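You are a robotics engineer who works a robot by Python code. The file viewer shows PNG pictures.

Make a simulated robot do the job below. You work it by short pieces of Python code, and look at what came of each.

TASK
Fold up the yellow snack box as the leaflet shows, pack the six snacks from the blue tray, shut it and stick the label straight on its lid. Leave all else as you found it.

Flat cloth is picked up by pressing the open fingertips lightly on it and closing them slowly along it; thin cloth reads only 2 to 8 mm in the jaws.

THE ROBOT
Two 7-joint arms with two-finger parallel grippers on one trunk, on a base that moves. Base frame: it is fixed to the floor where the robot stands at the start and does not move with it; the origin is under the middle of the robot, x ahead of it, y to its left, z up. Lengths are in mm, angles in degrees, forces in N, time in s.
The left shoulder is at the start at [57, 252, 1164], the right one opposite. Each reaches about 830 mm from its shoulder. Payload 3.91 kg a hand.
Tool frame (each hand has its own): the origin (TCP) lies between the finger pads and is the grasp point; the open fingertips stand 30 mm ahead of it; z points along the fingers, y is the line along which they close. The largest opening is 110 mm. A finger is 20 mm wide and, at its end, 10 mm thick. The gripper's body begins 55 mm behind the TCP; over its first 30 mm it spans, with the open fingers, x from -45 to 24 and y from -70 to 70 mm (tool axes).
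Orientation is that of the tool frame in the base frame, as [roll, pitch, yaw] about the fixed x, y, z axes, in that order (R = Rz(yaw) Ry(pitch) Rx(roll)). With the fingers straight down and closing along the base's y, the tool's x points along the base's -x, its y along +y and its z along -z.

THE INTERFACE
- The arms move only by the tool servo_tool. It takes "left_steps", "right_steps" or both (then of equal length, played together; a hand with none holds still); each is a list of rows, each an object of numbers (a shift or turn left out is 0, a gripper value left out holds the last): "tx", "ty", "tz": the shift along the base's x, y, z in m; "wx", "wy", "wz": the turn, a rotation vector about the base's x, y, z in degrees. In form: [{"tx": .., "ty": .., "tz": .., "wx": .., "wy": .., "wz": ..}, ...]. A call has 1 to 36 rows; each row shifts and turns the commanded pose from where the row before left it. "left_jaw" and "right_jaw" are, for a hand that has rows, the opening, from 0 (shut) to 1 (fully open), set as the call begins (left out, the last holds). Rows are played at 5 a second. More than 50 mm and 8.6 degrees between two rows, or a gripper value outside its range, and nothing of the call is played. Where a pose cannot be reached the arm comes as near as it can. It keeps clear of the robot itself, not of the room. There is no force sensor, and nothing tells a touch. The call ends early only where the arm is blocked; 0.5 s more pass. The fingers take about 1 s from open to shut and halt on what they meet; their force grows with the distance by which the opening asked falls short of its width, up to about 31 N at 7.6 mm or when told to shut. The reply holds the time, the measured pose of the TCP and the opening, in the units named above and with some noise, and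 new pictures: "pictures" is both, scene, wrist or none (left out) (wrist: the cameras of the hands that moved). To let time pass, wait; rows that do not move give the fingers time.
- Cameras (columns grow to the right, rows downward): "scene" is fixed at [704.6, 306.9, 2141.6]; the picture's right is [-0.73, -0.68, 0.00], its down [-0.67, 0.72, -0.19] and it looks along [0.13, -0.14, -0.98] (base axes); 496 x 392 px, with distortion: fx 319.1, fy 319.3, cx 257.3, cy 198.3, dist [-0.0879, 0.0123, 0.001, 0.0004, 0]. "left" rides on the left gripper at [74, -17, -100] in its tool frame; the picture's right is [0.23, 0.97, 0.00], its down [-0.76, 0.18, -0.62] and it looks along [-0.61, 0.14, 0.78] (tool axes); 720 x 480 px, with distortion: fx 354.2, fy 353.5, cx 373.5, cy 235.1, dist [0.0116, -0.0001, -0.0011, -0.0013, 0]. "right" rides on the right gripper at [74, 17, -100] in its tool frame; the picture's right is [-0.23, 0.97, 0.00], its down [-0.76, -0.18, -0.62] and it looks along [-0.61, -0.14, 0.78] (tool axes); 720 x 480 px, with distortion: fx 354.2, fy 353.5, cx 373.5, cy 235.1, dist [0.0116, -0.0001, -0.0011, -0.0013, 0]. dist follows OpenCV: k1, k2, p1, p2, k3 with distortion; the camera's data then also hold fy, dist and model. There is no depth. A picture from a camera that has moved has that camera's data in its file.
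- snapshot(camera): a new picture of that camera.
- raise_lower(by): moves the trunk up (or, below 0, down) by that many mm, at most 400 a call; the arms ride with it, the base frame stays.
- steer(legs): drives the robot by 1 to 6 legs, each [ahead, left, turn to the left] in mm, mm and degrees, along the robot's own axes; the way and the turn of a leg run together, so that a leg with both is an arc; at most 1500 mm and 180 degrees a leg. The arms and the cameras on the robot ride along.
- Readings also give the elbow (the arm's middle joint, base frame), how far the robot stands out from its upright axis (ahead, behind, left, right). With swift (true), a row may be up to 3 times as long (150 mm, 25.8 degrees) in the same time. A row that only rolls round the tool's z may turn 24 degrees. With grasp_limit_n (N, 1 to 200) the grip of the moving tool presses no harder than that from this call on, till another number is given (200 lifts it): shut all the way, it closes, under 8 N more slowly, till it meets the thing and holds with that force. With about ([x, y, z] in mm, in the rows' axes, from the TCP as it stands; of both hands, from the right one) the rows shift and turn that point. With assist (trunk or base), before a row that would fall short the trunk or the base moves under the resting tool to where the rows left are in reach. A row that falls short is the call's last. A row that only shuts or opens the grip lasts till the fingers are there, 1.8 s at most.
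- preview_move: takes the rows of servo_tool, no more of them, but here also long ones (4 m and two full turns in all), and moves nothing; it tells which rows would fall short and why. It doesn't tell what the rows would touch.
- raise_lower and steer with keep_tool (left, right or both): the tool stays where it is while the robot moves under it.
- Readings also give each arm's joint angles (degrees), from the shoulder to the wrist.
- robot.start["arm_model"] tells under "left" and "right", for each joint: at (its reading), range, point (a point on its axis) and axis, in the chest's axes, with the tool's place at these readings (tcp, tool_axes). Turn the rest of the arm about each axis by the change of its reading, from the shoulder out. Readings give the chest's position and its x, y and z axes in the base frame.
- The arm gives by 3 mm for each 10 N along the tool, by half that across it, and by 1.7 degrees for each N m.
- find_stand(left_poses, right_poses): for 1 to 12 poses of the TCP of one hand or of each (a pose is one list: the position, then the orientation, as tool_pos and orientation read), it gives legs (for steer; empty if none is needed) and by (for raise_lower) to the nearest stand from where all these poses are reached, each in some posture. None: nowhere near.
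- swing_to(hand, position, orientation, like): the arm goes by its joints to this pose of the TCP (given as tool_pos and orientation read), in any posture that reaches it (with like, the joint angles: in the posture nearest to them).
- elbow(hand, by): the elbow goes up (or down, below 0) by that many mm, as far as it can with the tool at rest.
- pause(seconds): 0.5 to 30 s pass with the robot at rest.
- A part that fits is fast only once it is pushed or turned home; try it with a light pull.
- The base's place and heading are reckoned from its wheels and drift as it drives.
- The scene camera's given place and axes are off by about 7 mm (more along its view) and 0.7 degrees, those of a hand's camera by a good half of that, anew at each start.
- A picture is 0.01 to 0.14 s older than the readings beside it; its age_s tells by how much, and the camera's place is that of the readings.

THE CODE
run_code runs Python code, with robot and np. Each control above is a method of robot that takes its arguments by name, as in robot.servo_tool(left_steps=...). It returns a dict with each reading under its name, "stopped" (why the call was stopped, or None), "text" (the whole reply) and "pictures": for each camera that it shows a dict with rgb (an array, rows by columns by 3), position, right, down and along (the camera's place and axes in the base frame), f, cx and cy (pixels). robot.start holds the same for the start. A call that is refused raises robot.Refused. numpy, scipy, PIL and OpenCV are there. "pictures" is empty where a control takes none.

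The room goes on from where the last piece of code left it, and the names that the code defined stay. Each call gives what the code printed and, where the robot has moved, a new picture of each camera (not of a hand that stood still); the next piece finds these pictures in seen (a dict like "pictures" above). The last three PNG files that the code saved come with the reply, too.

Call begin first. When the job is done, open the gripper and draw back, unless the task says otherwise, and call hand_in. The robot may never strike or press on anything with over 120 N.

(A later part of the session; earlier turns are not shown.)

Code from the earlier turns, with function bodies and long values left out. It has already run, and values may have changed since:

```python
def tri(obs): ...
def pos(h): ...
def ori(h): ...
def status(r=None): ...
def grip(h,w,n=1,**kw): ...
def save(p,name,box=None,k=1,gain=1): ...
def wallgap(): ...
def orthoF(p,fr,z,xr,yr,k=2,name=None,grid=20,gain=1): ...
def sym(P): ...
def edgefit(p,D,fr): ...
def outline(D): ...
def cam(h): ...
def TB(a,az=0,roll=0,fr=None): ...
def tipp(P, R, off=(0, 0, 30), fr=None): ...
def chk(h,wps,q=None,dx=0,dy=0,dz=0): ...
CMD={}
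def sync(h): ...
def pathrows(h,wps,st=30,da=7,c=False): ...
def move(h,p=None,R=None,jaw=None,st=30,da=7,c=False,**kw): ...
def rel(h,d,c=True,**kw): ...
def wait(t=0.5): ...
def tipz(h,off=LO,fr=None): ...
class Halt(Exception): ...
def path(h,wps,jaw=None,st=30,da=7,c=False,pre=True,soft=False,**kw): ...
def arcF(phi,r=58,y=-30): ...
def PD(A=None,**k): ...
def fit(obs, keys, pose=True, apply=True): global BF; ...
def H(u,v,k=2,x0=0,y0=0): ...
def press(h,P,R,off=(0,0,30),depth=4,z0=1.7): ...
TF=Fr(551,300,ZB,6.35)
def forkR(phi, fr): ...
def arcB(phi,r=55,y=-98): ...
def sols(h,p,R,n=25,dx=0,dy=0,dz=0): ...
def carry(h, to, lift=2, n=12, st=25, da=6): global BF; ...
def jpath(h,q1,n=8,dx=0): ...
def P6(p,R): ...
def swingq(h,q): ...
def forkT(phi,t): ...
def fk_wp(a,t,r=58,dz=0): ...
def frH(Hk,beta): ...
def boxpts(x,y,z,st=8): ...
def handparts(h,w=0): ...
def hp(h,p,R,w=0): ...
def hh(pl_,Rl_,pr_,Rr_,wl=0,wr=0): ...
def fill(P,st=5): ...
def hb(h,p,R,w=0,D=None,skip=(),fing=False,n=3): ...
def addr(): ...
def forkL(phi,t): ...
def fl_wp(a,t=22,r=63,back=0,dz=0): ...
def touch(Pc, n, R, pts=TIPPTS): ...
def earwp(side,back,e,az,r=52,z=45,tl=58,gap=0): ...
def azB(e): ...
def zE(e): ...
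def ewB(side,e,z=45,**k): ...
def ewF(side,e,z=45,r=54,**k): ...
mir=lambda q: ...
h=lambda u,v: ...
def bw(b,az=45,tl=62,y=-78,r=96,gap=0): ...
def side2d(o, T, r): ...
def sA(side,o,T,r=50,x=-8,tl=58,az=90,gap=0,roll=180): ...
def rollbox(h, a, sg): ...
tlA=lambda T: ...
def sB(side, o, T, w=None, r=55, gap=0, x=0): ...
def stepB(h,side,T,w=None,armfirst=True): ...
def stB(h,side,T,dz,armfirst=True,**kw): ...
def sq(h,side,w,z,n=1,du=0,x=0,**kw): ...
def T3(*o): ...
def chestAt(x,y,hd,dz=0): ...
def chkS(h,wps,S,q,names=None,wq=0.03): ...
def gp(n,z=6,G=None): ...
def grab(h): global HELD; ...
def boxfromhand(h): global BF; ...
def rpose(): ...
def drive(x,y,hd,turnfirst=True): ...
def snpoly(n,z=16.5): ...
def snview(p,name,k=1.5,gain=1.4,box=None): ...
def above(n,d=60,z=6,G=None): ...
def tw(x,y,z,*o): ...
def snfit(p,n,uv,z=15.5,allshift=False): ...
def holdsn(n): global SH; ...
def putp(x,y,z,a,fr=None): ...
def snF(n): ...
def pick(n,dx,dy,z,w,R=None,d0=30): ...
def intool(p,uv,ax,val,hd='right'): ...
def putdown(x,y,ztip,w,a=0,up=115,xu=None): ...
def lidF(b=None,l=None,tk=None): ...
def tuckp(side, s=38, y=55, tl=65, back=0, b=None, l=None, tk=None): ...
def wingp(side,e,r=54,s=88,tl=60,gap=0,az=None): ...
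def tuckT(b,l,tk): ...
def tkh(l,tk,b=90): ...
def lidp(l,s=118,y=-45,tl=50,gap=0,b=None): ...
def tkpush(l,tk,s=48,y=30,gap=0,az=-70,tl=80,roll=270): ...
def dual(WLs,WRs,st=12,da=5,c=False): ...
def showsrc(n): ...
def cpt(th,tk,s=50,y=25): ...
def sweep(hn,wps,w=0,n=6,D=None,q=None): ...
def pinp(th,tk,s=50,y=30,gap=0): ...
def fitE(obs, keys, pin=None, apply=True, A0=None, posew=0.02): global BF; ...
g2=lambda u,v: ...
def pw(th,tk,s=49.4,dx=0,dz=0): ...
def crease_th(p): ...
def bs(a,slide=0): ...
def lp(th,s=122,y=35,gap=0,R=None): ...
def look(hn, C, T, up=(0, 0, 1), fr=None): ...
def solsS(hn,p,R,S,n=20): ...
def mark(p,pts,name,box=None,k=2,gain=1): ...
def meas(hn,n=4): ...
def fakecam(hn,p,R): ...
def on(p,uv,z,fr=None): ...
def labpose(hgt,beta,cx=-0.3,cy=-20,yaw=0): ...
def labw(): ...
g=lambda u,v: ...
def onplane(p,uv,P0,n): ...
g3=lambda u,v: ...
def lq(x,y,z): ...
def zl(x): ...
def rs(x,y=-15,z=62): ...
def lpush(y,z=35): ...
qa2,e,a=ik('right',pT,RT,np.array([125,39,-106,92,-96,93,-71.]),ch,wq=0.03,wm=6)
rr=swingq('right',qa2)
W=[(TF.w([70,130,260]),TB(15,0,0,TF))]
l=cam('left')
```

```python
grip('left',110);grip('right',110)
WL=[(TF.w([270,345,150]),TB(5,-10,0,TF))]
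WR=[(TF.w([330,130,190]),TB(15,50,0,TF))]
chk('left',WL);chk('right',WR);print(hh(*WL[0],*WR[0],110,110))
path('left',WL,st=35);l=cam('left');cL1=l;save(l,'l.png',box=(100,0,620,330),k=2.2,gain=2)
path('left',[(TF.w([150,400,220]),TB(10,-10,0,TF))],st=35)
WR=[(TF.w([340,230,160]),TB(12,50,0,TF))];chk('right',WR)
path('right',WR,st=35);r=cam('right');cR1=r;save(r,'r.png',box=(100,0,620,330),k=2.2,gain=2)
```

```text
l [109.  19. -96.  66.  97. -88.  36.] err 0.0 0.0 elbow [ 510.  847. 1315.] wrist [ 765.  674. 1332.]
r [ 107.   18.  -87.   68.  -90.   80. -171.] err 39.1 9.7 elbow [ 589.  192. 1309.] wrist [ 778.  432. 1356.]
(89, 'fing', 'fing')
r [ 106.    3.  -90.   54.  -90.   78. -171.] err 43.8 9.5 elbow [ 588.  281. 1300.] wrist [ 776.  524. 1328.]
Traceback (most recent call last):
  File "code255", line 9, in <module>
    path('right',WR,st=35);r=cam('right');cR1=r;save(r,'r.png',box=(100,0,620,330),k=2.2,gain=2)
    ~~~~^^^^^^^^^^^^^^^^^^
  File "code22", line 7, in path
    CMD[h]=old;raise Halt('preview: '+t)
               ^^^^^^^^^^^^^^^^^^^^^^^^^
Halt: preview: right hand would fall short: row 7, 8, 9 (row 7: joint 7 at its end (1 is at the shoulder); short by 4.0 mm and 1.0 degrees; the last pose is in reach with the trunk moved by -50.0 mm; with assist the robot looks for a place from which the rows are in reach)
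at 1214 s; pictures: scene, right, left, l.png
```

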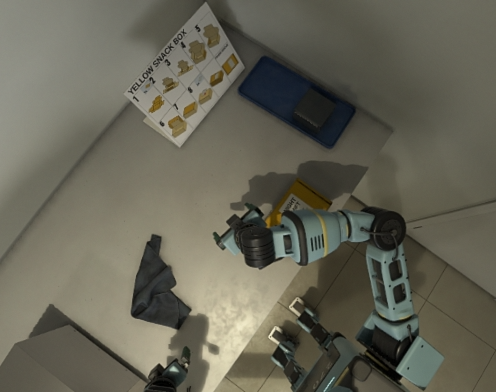

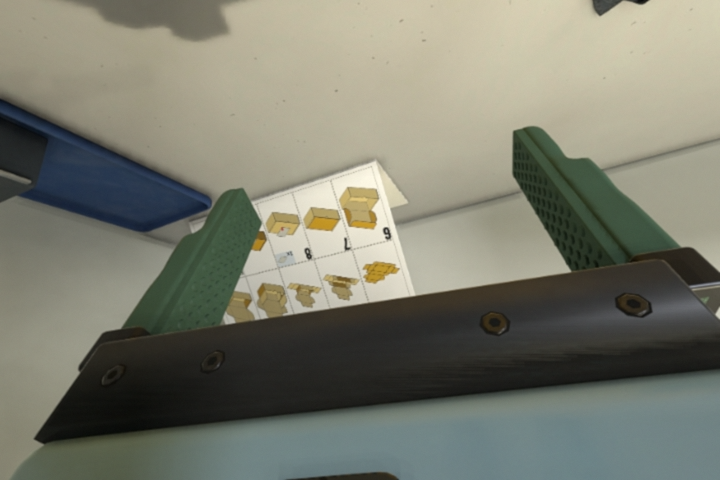

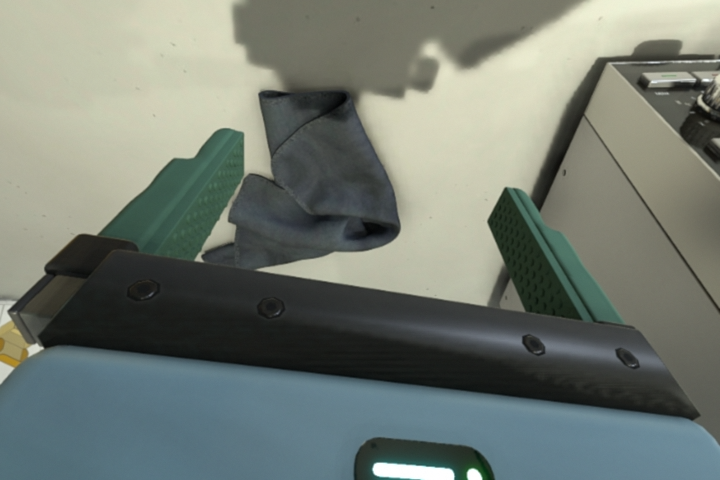

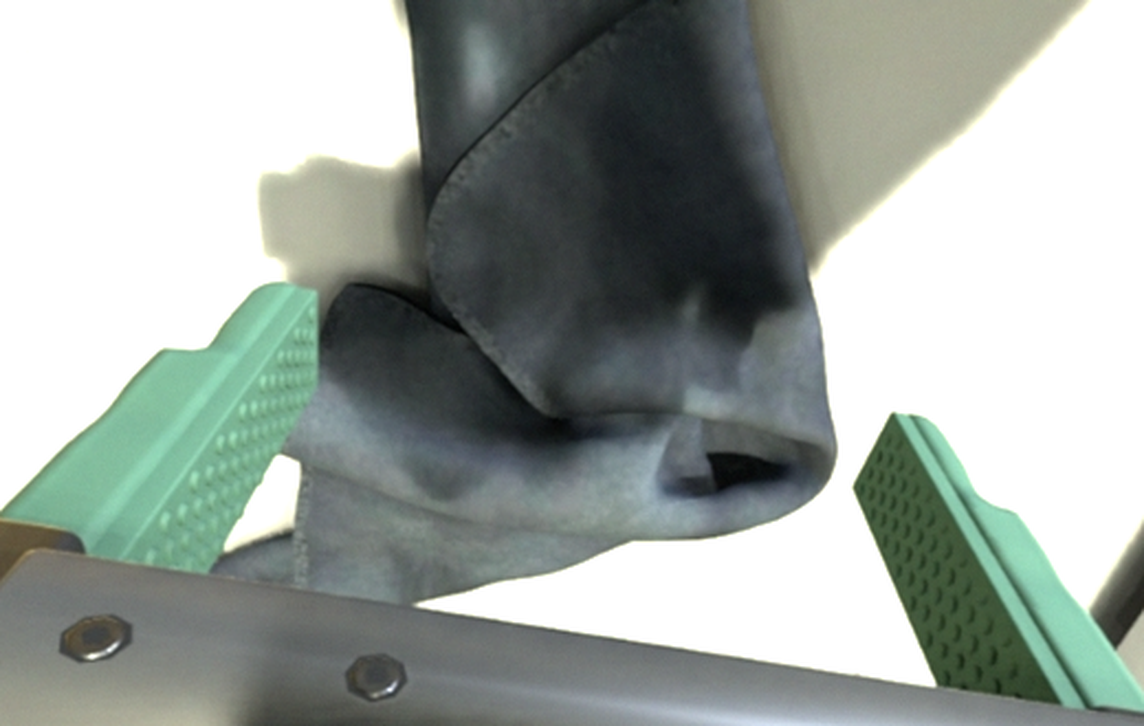

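```python
cL0=cam('left')
path('right',[(TF.w([200,-40,270]),TB(25,20,60,TF))],st=35)
drive(-235,230,0)
WL=[(TF.w([330,290,170]),TB(8,-10,0,TF))];chk('left',WL)
path('left',WL,st=35);cL2=cam('left');save(cL2,'l.png',box=(100,0,620,330),k=2.2,gain=2)
WL=[(TF.w([370,290,150]),TB(8,40,0,TF))];chk('left',WL)
path('left',WL,st=35);cL3=cam('left');save(cL3,'l2.png',box=(100,0,620,330),k=2.2,gain=2)
status()
```

```text
stopped None robot [-237.1  228.1    0.2] gap 427
l [110.  11. -95.  63.  97. -88.  42.] err 0.1 0.0 elbow [ 584.  824. 1326.] wrist [ 820.  626. 1351.]
l [107.  -1. -95.  40.  91. -92.  80.] err 0.1 0.0 elbow [ 598.  757. 1305.] wrist [ 868.  610. 1331.]
left [887.5, 628.3, 1144.9] [179.9, 7.9, -133.5] w 109.8 q [109.4, -1.0, -99.8, 39.6, 96.9, -90.9, 79.6] el [596.1, 752.4, 1313.9]
right [820.8, 300.6, 1263.3] [158.2, 12.4, 144.1] w 109.9 q [121.3, 51.5, -89.7, 99.7, -85.0, 83.9, -90.3] el [565.6, 33.6, 1346.0]
stopped None base [290.3, 500.5, 6.6] chest [278.1, 497.0, 1259.3] t 1222.0
at 1223 s; pictures: scene, right, left, l.png, l2.png
```

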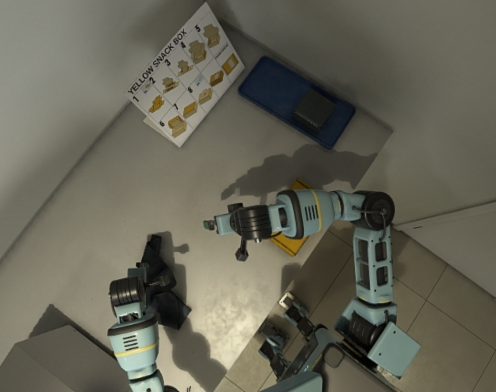

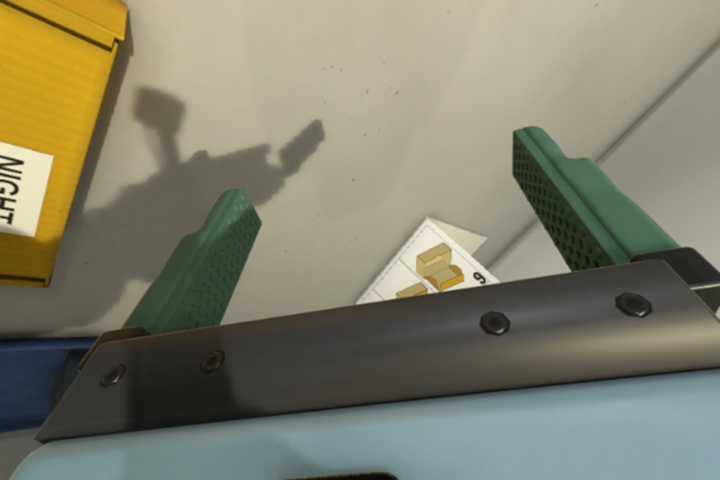

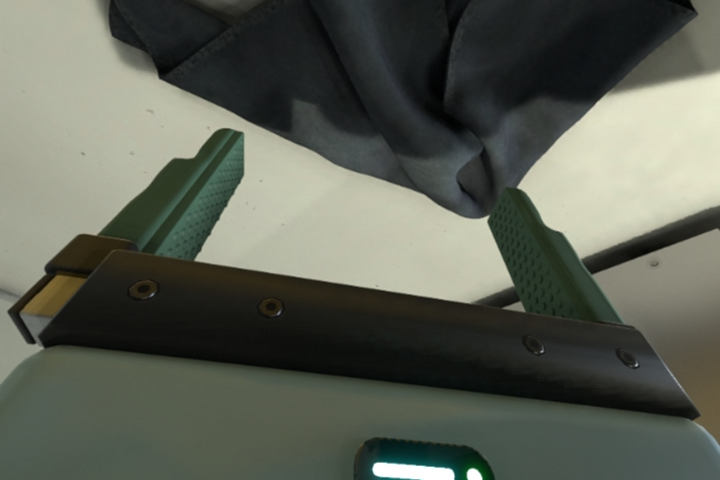

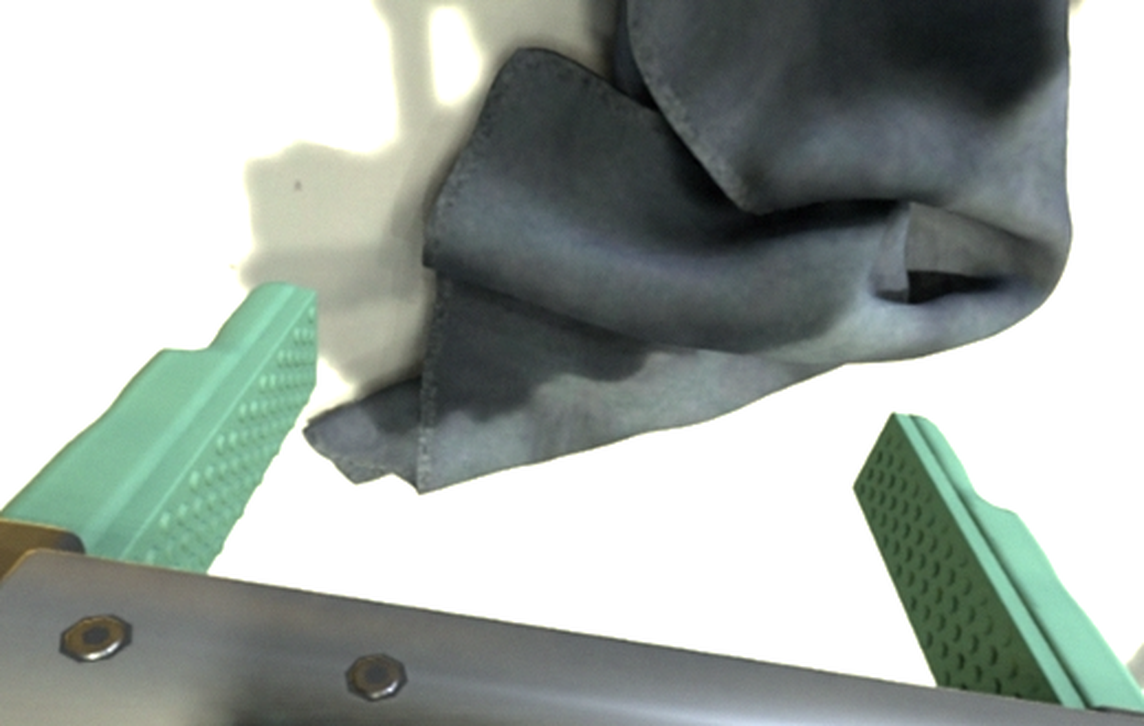

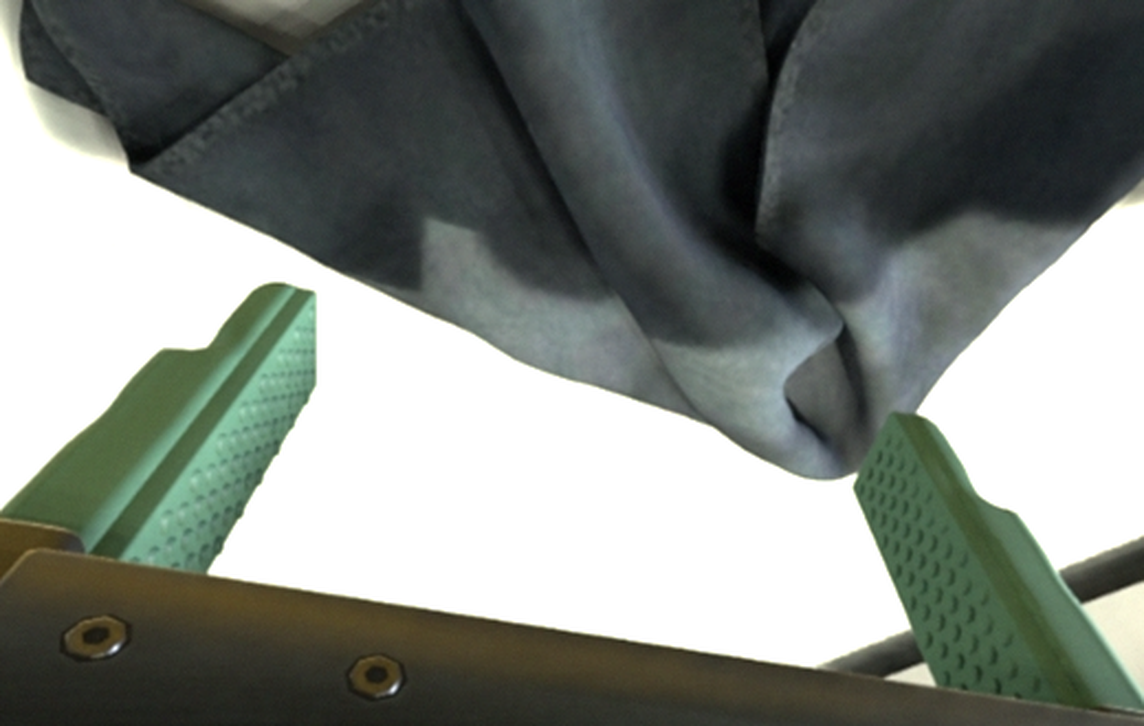

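```python
g=lambda u,v:H(u,v,2.2,100,0)
WL=[(TF.w([270,270,130]),TB(5,-10,0,TF))]
path('left',WL,st=35);cL4=cam('left');save(cL4,'l.png',box=(100,0,620,330),k=2.2,gain=2)
for nm,ob in [('J',[(cL1,g(548,414)),(cL2,g(750,211))]),('J23',[(cL3,g(760,240)),(cL2,g(750,211))]),('D',[(cL1,g(352,284)),(cL2,g(525,48))]),('far',[(cL2,g(420,492)),(cL3,g(131,171))])]:
    X,e=tri(ob);print(nm,TF.l(X).round(1),e)
orthoF(cL4,TF,10,(180,460),(180,460),k=3.5,name='o.png',grid=20,gain=2)
```

```text
J [348.9 327.6  24.3] [1.1, 1.1]
J23 [350.1 329.   26.5] [1.5, 1.5]
D [316.4 258.   -1.6] [0.2, 0.2]
far [498.9 205.6   4.9] [1.1, 1.1]
at 1225 s; pictures: scene, left, l.png, o.png
```

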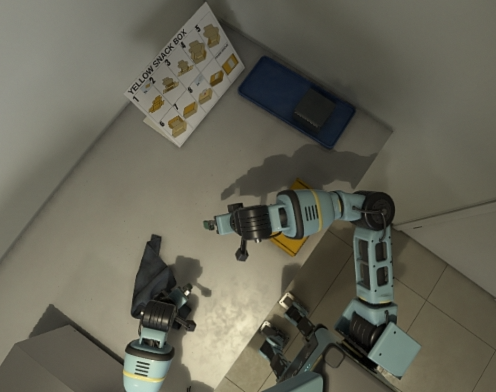

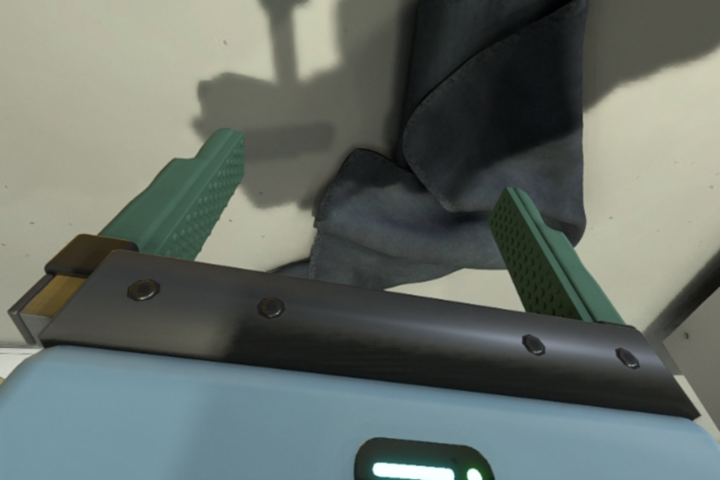

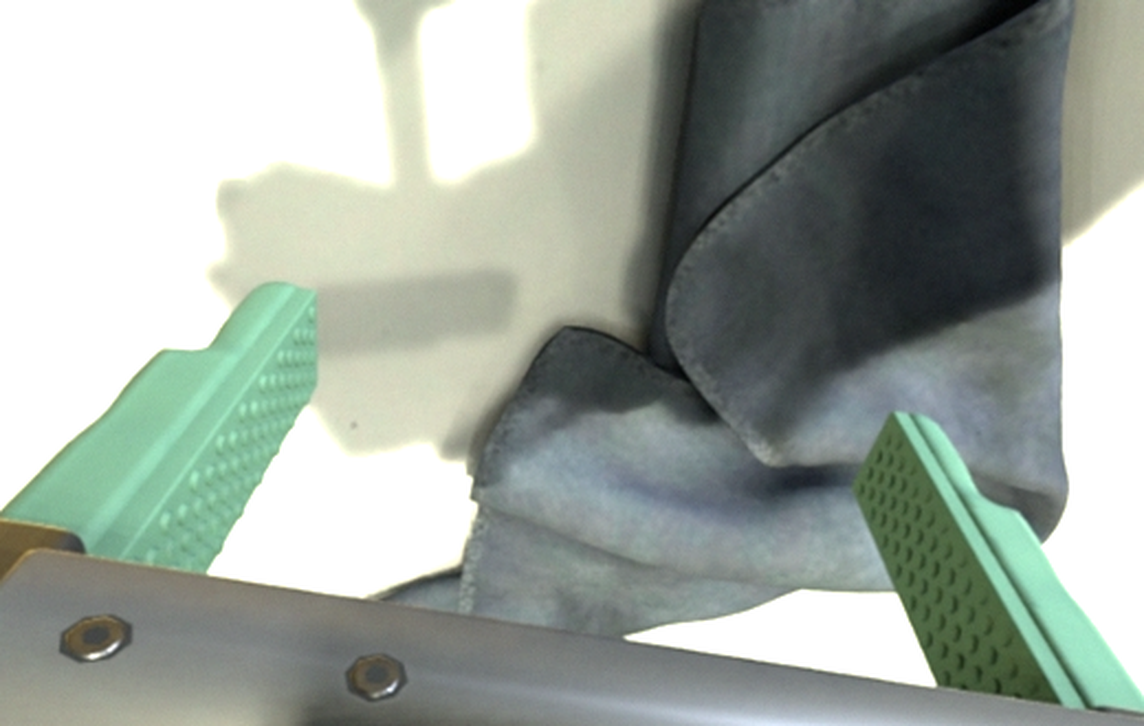

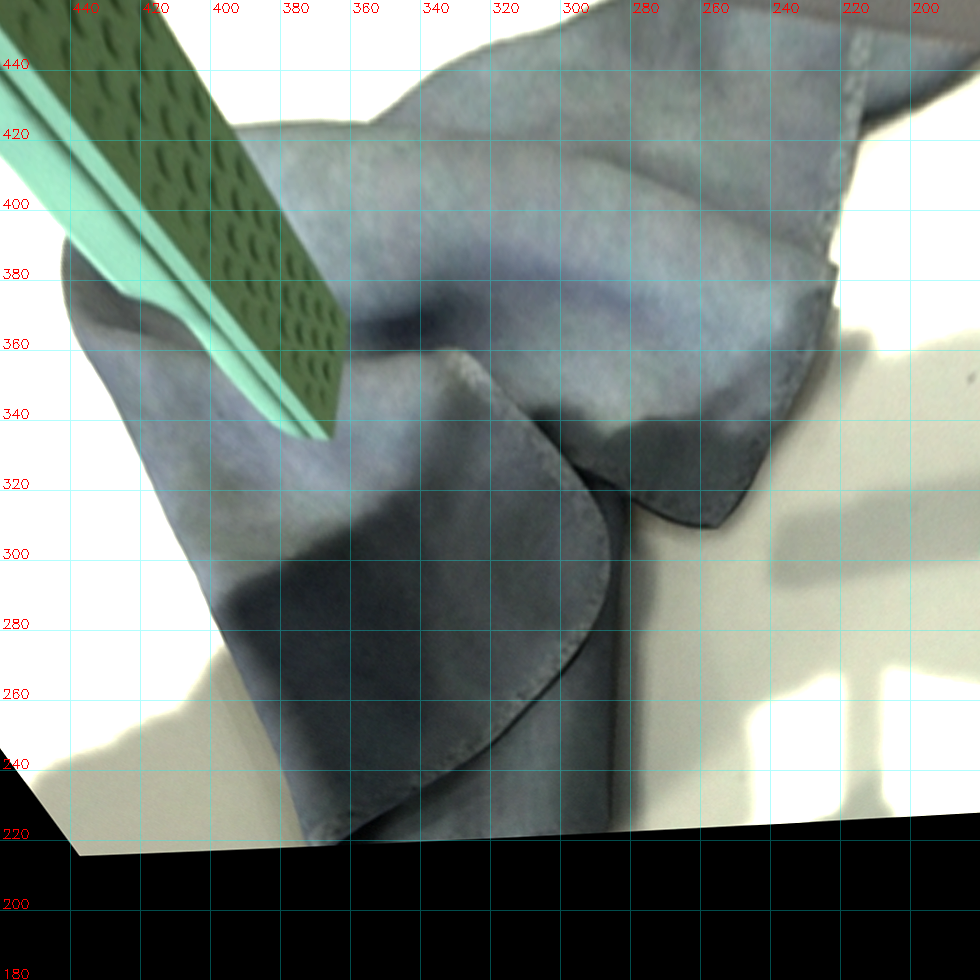

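```python
for nm,ob in [('J',[(cL4,g(772,465)),(cL2,g(750,211))]),('D',[(cL4,g(568,326)),(cL2,g(525,48))]),('A',[(cL4,g(668,300)),(cL2,g(628,15))]),('A2',[(cL4,g(683,370)),(cL2,g(650,95))])]:
    X,e=tri(ob);print(nm,TF.l(X).round(1),e)
def tp(x,y,z,R): return (tipp([x,y,z],R,(0,0,30),TF),R)
RA=TB(0,-90,180,TF)
W=[tp(280,300,110,TB(0,-50,270,TF)),tp(292,305,55,RA)]
print(RA.as_matrix().round(1));chk('left',W)
```

```text
J [352.  328.2  19.9] [1.0, 1.0]
D [317.4 256.5  -5. ] [0.9, 0.9]
A [307.6 287.9  -7.4] [0.0, 0.0]
A2 [324.5 294.9   6.9] [0.8, 0.8]
[[ 0.1 -1.   0. ]
 [-1.  -0.1 -0. ]
 [ 0.   0.  -1. ]]
l [110.  16. -98.  75. 103. -89.  97.] err 0.0 0.0 elbow [ 580.  849. 1323.] wrist [ 796.  629. 1322.]
l [105.  16. -99.  73.  98. -85. 146.] err 0.1 0.0 elbow [ 585.  848. 1290.] wrist [ 808.  635. 1267.]
at 1225 s; pictures: none, as the robot has not moved
```

```python
grip('left',36)
path('left',W,st=25);sync('left');move('left',*W[-1],c=True)
cL5=cam('left');save(cL5,'l.png',box=(100,0,620,330),k=2.2,gain=2)
orthoF(cL5,TF,10,(200,400),(230,400),k=4,name='o.png',grid=20,gain=2)
```

```text
at 1231 s; pictures: scene, left, l.png, o.png
```

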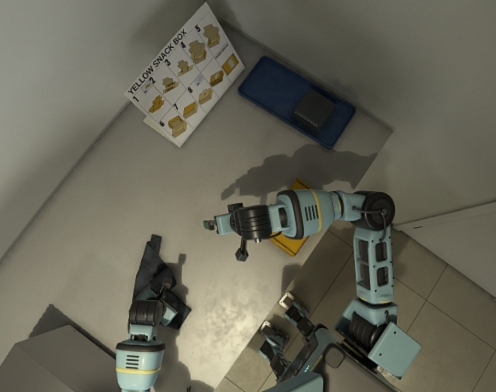

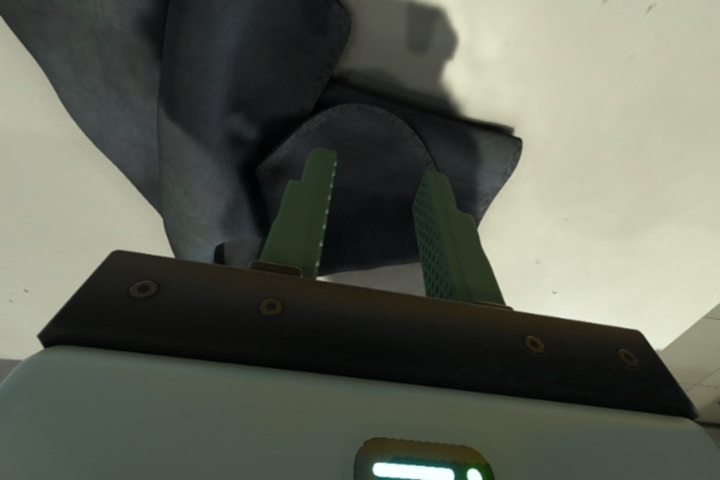

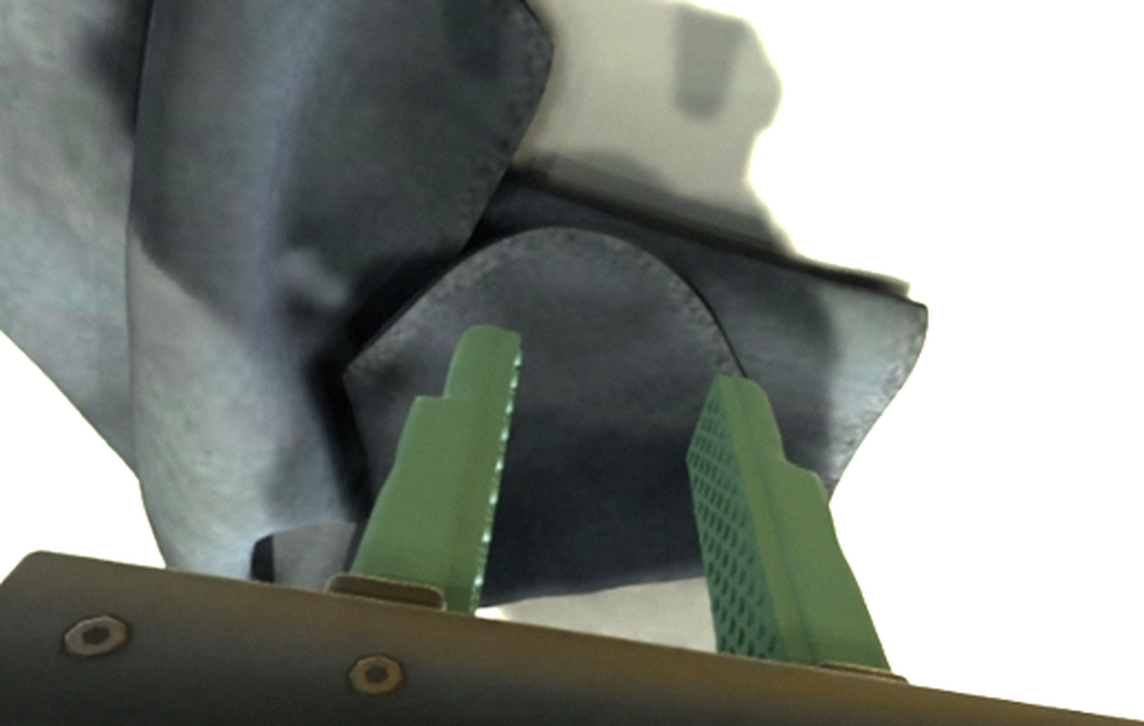

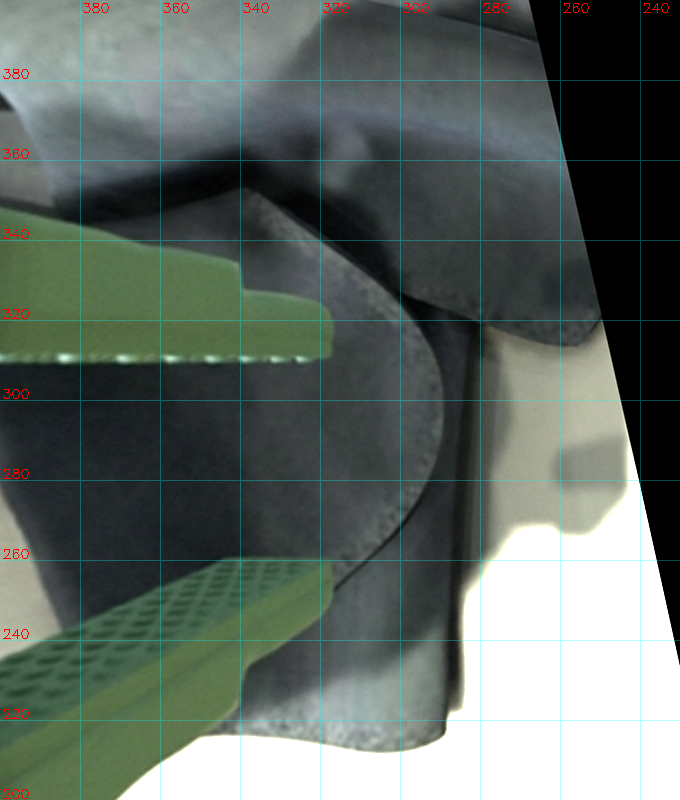

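```python
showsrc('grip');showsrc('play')
grip('left',42)
move('left',*tp(327,306,30,RA),st=15,c=True)
sync('left');move('left',*tp(327,306,11,RA),st=5,c=True)
print(TF.l(pos('left')+ori('left').apply([0,0,30])))
l=cam('left');save(l,'l0.png',box=(200,30,560,330),k=3,gain=2.2)
```

```text
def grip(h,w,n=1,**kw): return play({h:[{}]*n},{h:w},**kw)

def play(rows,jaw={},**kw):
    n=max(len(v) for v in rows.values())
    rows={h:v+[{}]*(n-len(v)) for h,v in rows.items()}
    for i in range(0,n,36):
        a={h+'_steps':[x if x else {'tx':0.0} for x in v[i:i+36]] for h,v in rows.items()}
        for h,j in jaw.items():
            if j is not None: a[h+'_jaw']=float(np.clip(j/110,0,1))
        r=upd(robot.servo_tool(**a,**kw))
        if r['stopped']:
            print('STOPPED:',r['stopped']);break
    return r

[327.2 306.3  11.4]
at 1234 s; pictures: scene, left, l0.png
```

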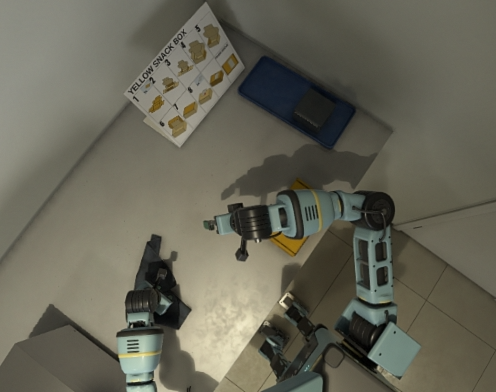

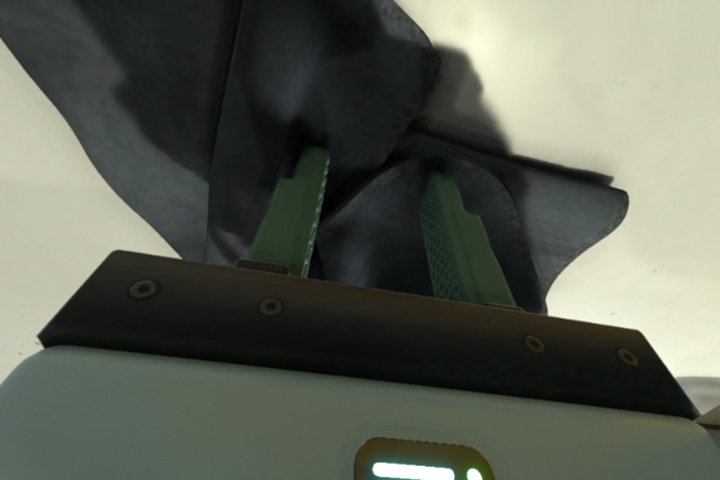

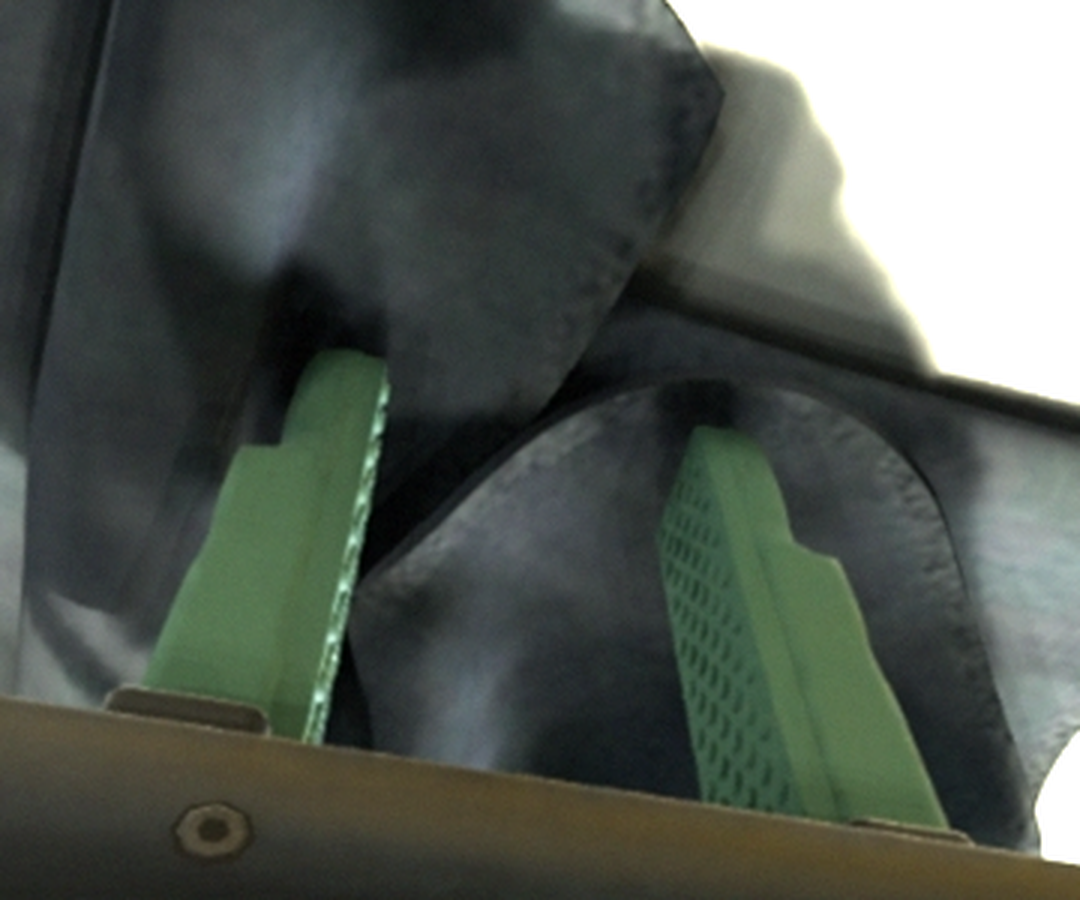

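```python
def pinch(hn,w0,dirw=None,n=6):
    ws=np.linspace(w0,0,n+1)
    for a,b in zip(ws[:-1],ws[1:]):
        d=np.zeros(3) if dirw is None else np.array(dirw)*(a-b)/2
        move(hn,CMD[hn][0]+d,CMD[hn][1],jaw=b,c=True,pre=False) if dirw is not None else grip(hn,b)
    grip(hn,0,n=2)
pinch('left',42,TF.R.apply([-1,0,0]))
status()
l=cam('left');save(l,'l0.png',box=(200,30,560,330),k=2.5,gain=2.2)
rel('left',TF.R.apply([-5,10,40]),st=8)
l=cam('left');save(l,'l.png',box=(100,0,620,330),k=2.2,gain=2);status()
```

```text
left [821.8, 637.1, 1033.9] [180.0, 0.1, -83.8] w 1.8 q [104.4, 12.6, -107.3, 67.4, 101.9, -77.9, 142.2] el [591.6, 833.6, 1281.8]
right [820.8, 300.8, 1263.4] [158.2, 12.3, 144.0] w 109.9 q [121.2, 51.5, -89.8, 99.6, -85.0, 83.8, -90.3] el [564.2, 34.3, 1347.6]
stopped None base [290.3, 500.5, 6.6] chest [277.7, 496.9, 1260.1] t 1239.4
left [815.7, 648.0, 1073.6] [180.0, 0.1, -83.8] w 1.8 q [107.8, 15.3, -105.2, 70.5, 103.0, -81.4, 142.7] el [584.5, 849.7, 1305.7]
right [820.7, 300.8, 1263.4] [158.2, 12.3, 144.0] w 109.9 q [121.2, 51.5, -89.8, 99.6, -85.0, 83.8, -90.3] el [564.2, 34.3, 1347.6]
stopped None base [290.3, 500.5, 6.6] chest [277.6, 497.0, 1260.1] t 1241.8
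at 1242 s; pictures: scene, left, l0.png, l.png
```

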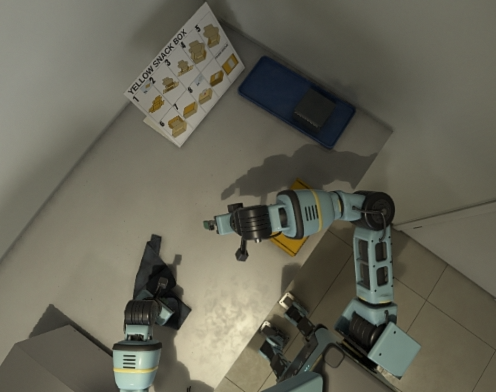

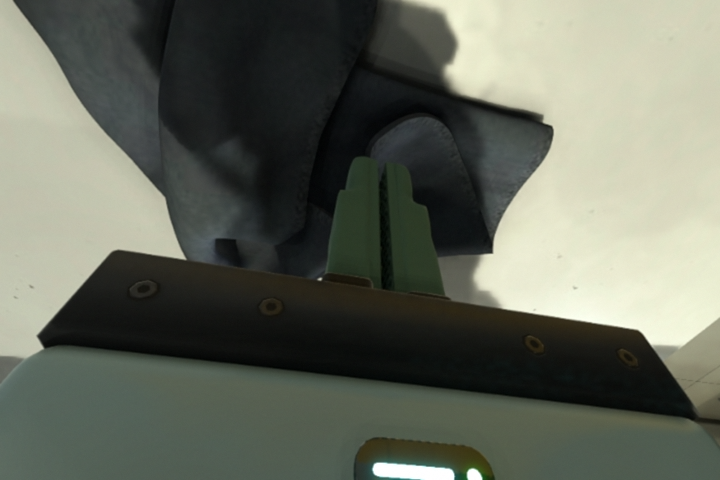

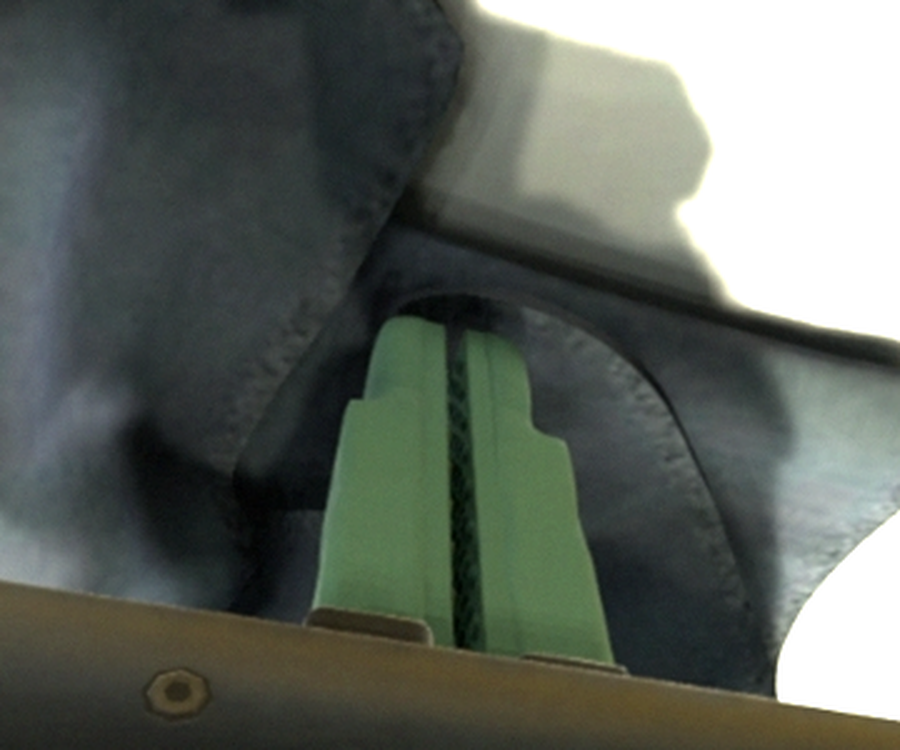

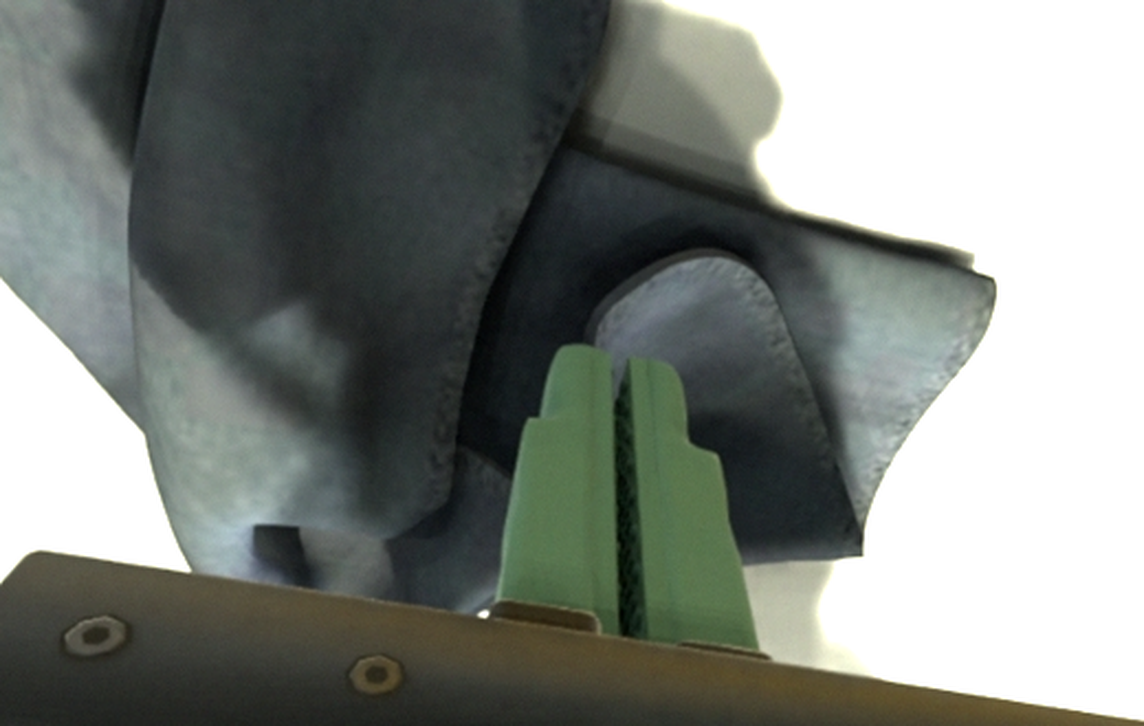

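```python
W=[tp(260,360,100,TB(0,-45,270+0,TF)),tp(190,400,85,TB(0,0,0,TF))]
print(W[0][1].as_matrix()[:,0].round(2));chk('left',W)
path('left',W,st=15,da=6)
status()
RD=TB(10,0,270,TF)
print(RD.as_matrix().round(2))
WR=[tp(280,100,170,TB(15,20,170,TF)),tp(315,240,90,RD)]
chk('right',WR);print(hh(pos('left'),ori('left'),*WR[-1],0,40))
l=cam('left');save(l,'l.png',k=1.5,gain=1.8)
```

```text
[-0.6 -0.8  0. ]
l [111.  27. -99.  86. 101. -87. 103.] err 0.0 0.0 elbow [ 555.  908. 1321.] wrist [ 770.  687. 1312.]
l [111.  39. -99. 107.  99. -86.  66.] err 0.0 0.0 elbow [ 515.  968. 1312.] wrist [ 696.  719. 1297.]
left [695.7, 719.8, 1107.5] [-179.7, 0.2, -173.8] w 1.8 q [111.2, 39.3, -99.6, 106.6, 99.3, -85.7, 65.7] el [516.1, 971.2, 1313.7]
right [820.6, 300.9, 1263.5] [158.2, 12.3, 144.0] w 109.9 q [121.1, 51.5, -89.9, 99.6, -85.0, 83.7, -90.4] el [564.2, 34.3, 1347.6]
stopped None base [290.3, 500.5, 6.6] chest [277.2, 497.0, 1260.4] t 1245.9
[[ 0.1 -1.   0.2]
 [-1.  -0.1  0. ]
 [ 0.  -0.2 -1. ]]
r [117.  32. -97.  94. -84.  81.  32.] err 0.0 0.0 elbow [ 625.  132. 1352.] wrist [ 767.  405. 1375.]
r [ 109.    3. -101.   65.  -85.   81.  151.] err 0.1 0.0 elbow [ 651.  299. 1315.] wrist [ 800.  569. 1299.]
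(68, 'body', 'body')
at 1247 s; pictures: scene, left, l.png
```

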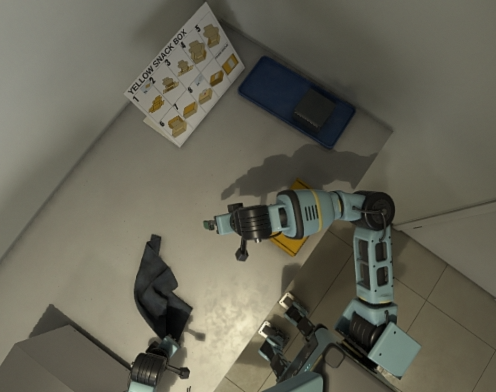

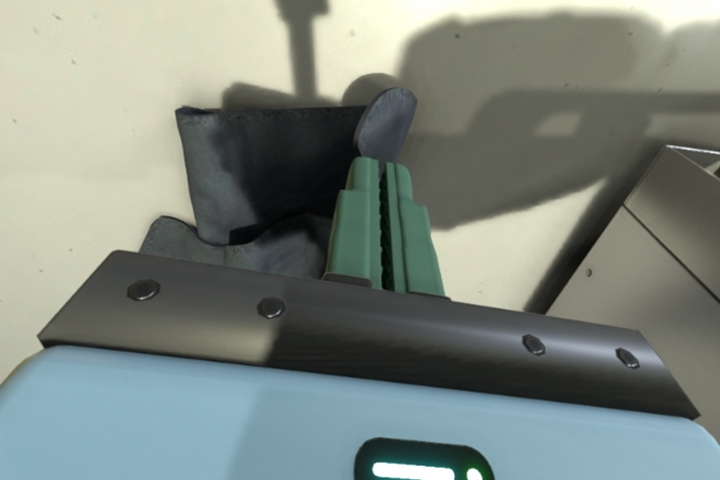

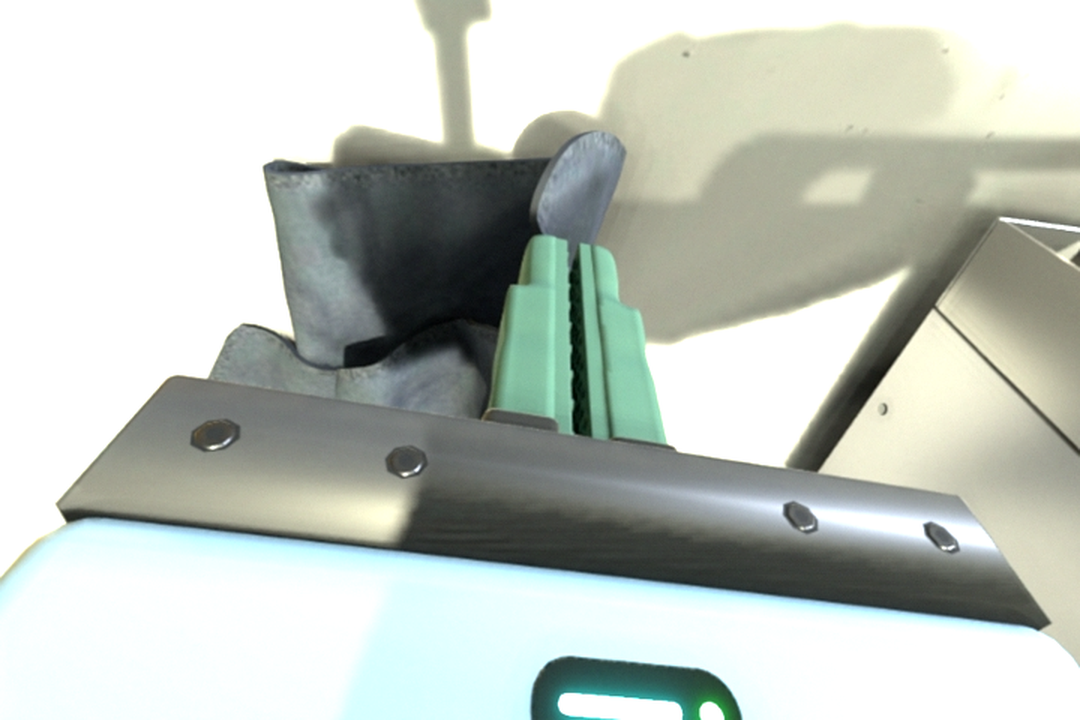

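```python
grip('right',34)
WR=[tp(280,100,170,TB(15,20,170,TF)),tp(312,250,70,RD)]
path('right',WR,st=30,da=8);sync('right');move('right',*WR[-1],c=True)
status()
r=cam('right');save(r,'r.png',box=(100,0,620,330),k=2.2,gain=2)
orthoF(r,TF,0,(240,400),(200,360),k=5,name='o.png',grid=20,gain=2)
```

```text
left [696.0, 719.5, 1107.5] [-179.7, 0.1, -173.7] w 1.8 q [111.1, 39.2, -99.7, 106.4, 99.4, -85.6, 65.7] el [513.7, 968.3, 1317.4]
right [828.6, 583.3, 1092.1] [-169.7, -0.3, -83.5] w 34.3 q [106.9, 1.8, -101.2, 64.5, -86.5, 79.6, 152.6] el [649.8, 307.2, 1304.4]
stopped None base [290.3, 500.5, 6.6] chest [276.5, 498.7, 1259.4] t 1254.5
at 1255 s; pictures: scene, right, r.png, o.png
```

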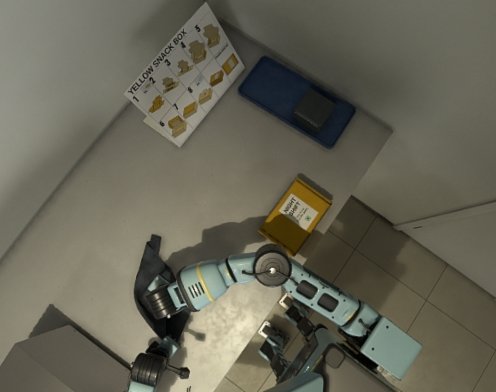

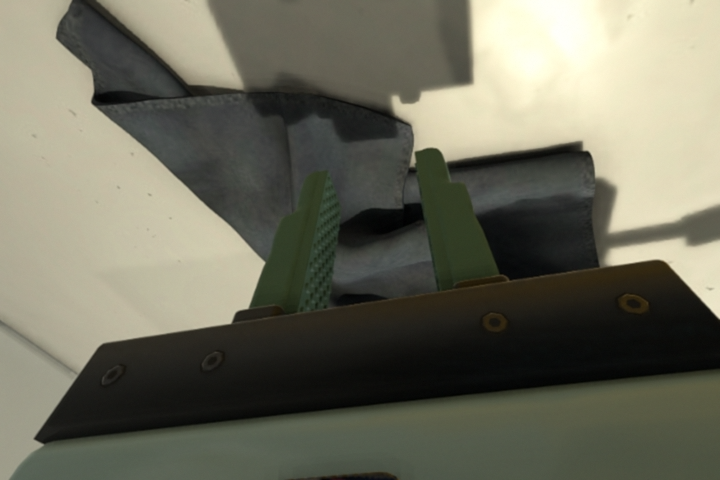

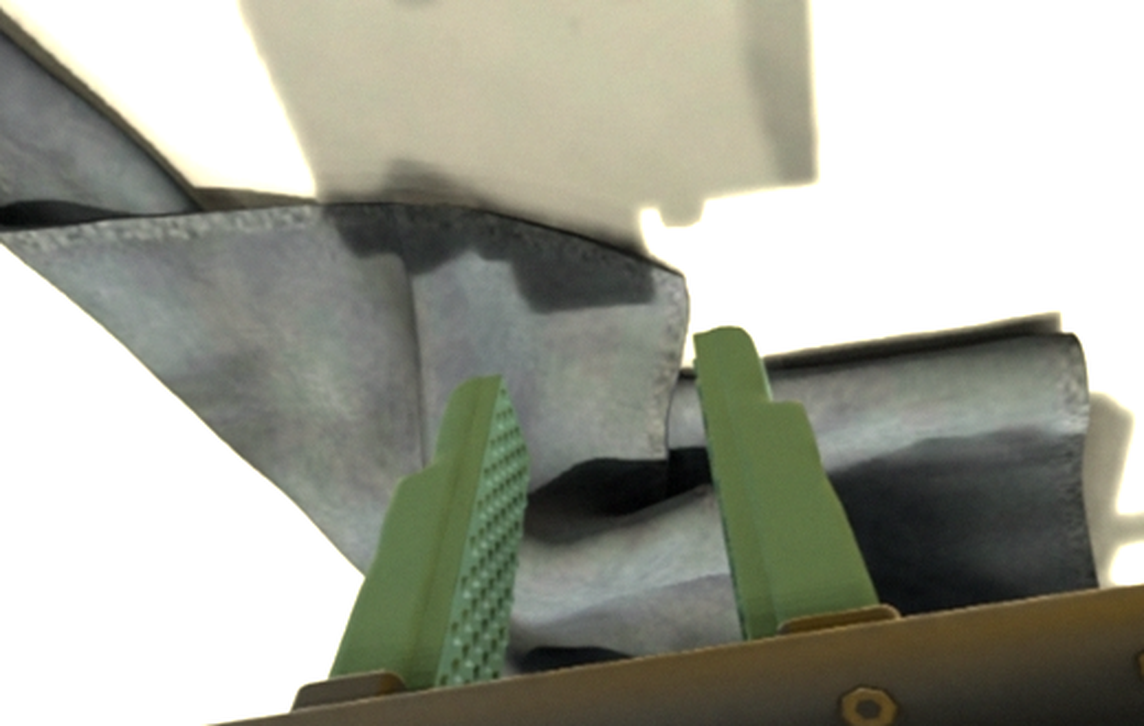

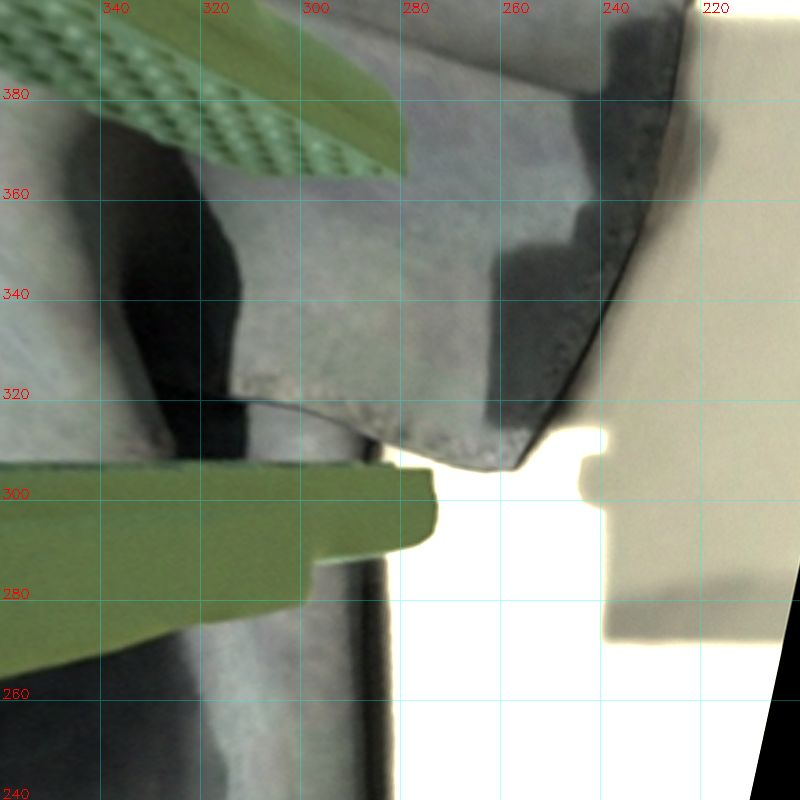

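```python
RD=TB(0,0,270,TF)
chk('right',[tp(314,266,-2,RD)])
move('right',*tp(314,266,20,RD),st=20,c=True);sync('right');move('right',*tp(314,266,8,RD),st=6,c=True)
z0=TF.l(pos('right')+ori('right').apply([0,0,30]));print(z0)
rel('right',[0,0,-2.8-z0[2]],st=3)
print(TF.l(pos('right')+ori('right').apply([0,0,30])))
r=cam('right');save(r,'r0.png',box=(200,30,560,330),k=2.5,gain=2.2)
pinch('right',34,TF.R.apply([0.5,0,0]))
status()
r=cam('right');save(r,'r1.png',box=(200,30,560,330),k=2.5,gain=2.2)
rel('right',TF.R.apply([0,0,35]),st=8)
r=cam('right');save(r,'r.png',box=(100,0,620,330),k=2.2,gain=2);status()
```

```text
r [ 96.  -7. -98.  43. -86.  84. 140.] err 0.1 0.0 elbow [ 641.  360. 1242.] wrist [ 834.  599. 1210.]
[314.2 266.7   8. ]
[315.  266.7  -0.7]
right off by [1.9 1.4 3.5]
left [694.9, 718.4, 1107.8] [-179.7, 0.2, -173.7] w 1.8 q [111.1, 39.2, -99.7, 106.3, 99.4, -85.6, 65.6] el [513.7, 968.3, 1317.4]
right [841.8, 601.9, 1023.0] [-179.8, 0.0, -83.8] w 3.2 q [97.0, -10.1, -100.9, 36.8, -82.0, 82.7, 137.1] el [635.5, 378.0, 1245.1]
stopped None base [290.3, 500.5, 6.6] chest [276.0, 497.1, 1259.2] t 1263.9
left [697.4, 718.3, 1108.6] [-179.7, 0.2, -173.6] w 1.8 q [111.1, 39.2, -99.7, 106.3, 99.4, -85.6, 65.6] el [513.7, 968.3, 1317.4]
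right [840.7, 600.9, 1054.7] [-179.9, 0.0, -83.8] w 3.2 q [100.1, -9.3, -99.6, 38.7, -80.9, 85.4, 138.0] el [635.1, 371.2, 1264.6]
stopped None base [290.3, 500.5, 6.6] chest [276.9, 497.2, 1260.0] t 1265.9
at 1266 s; pictures: scene, right, r0.png, r1.png, r.png
```

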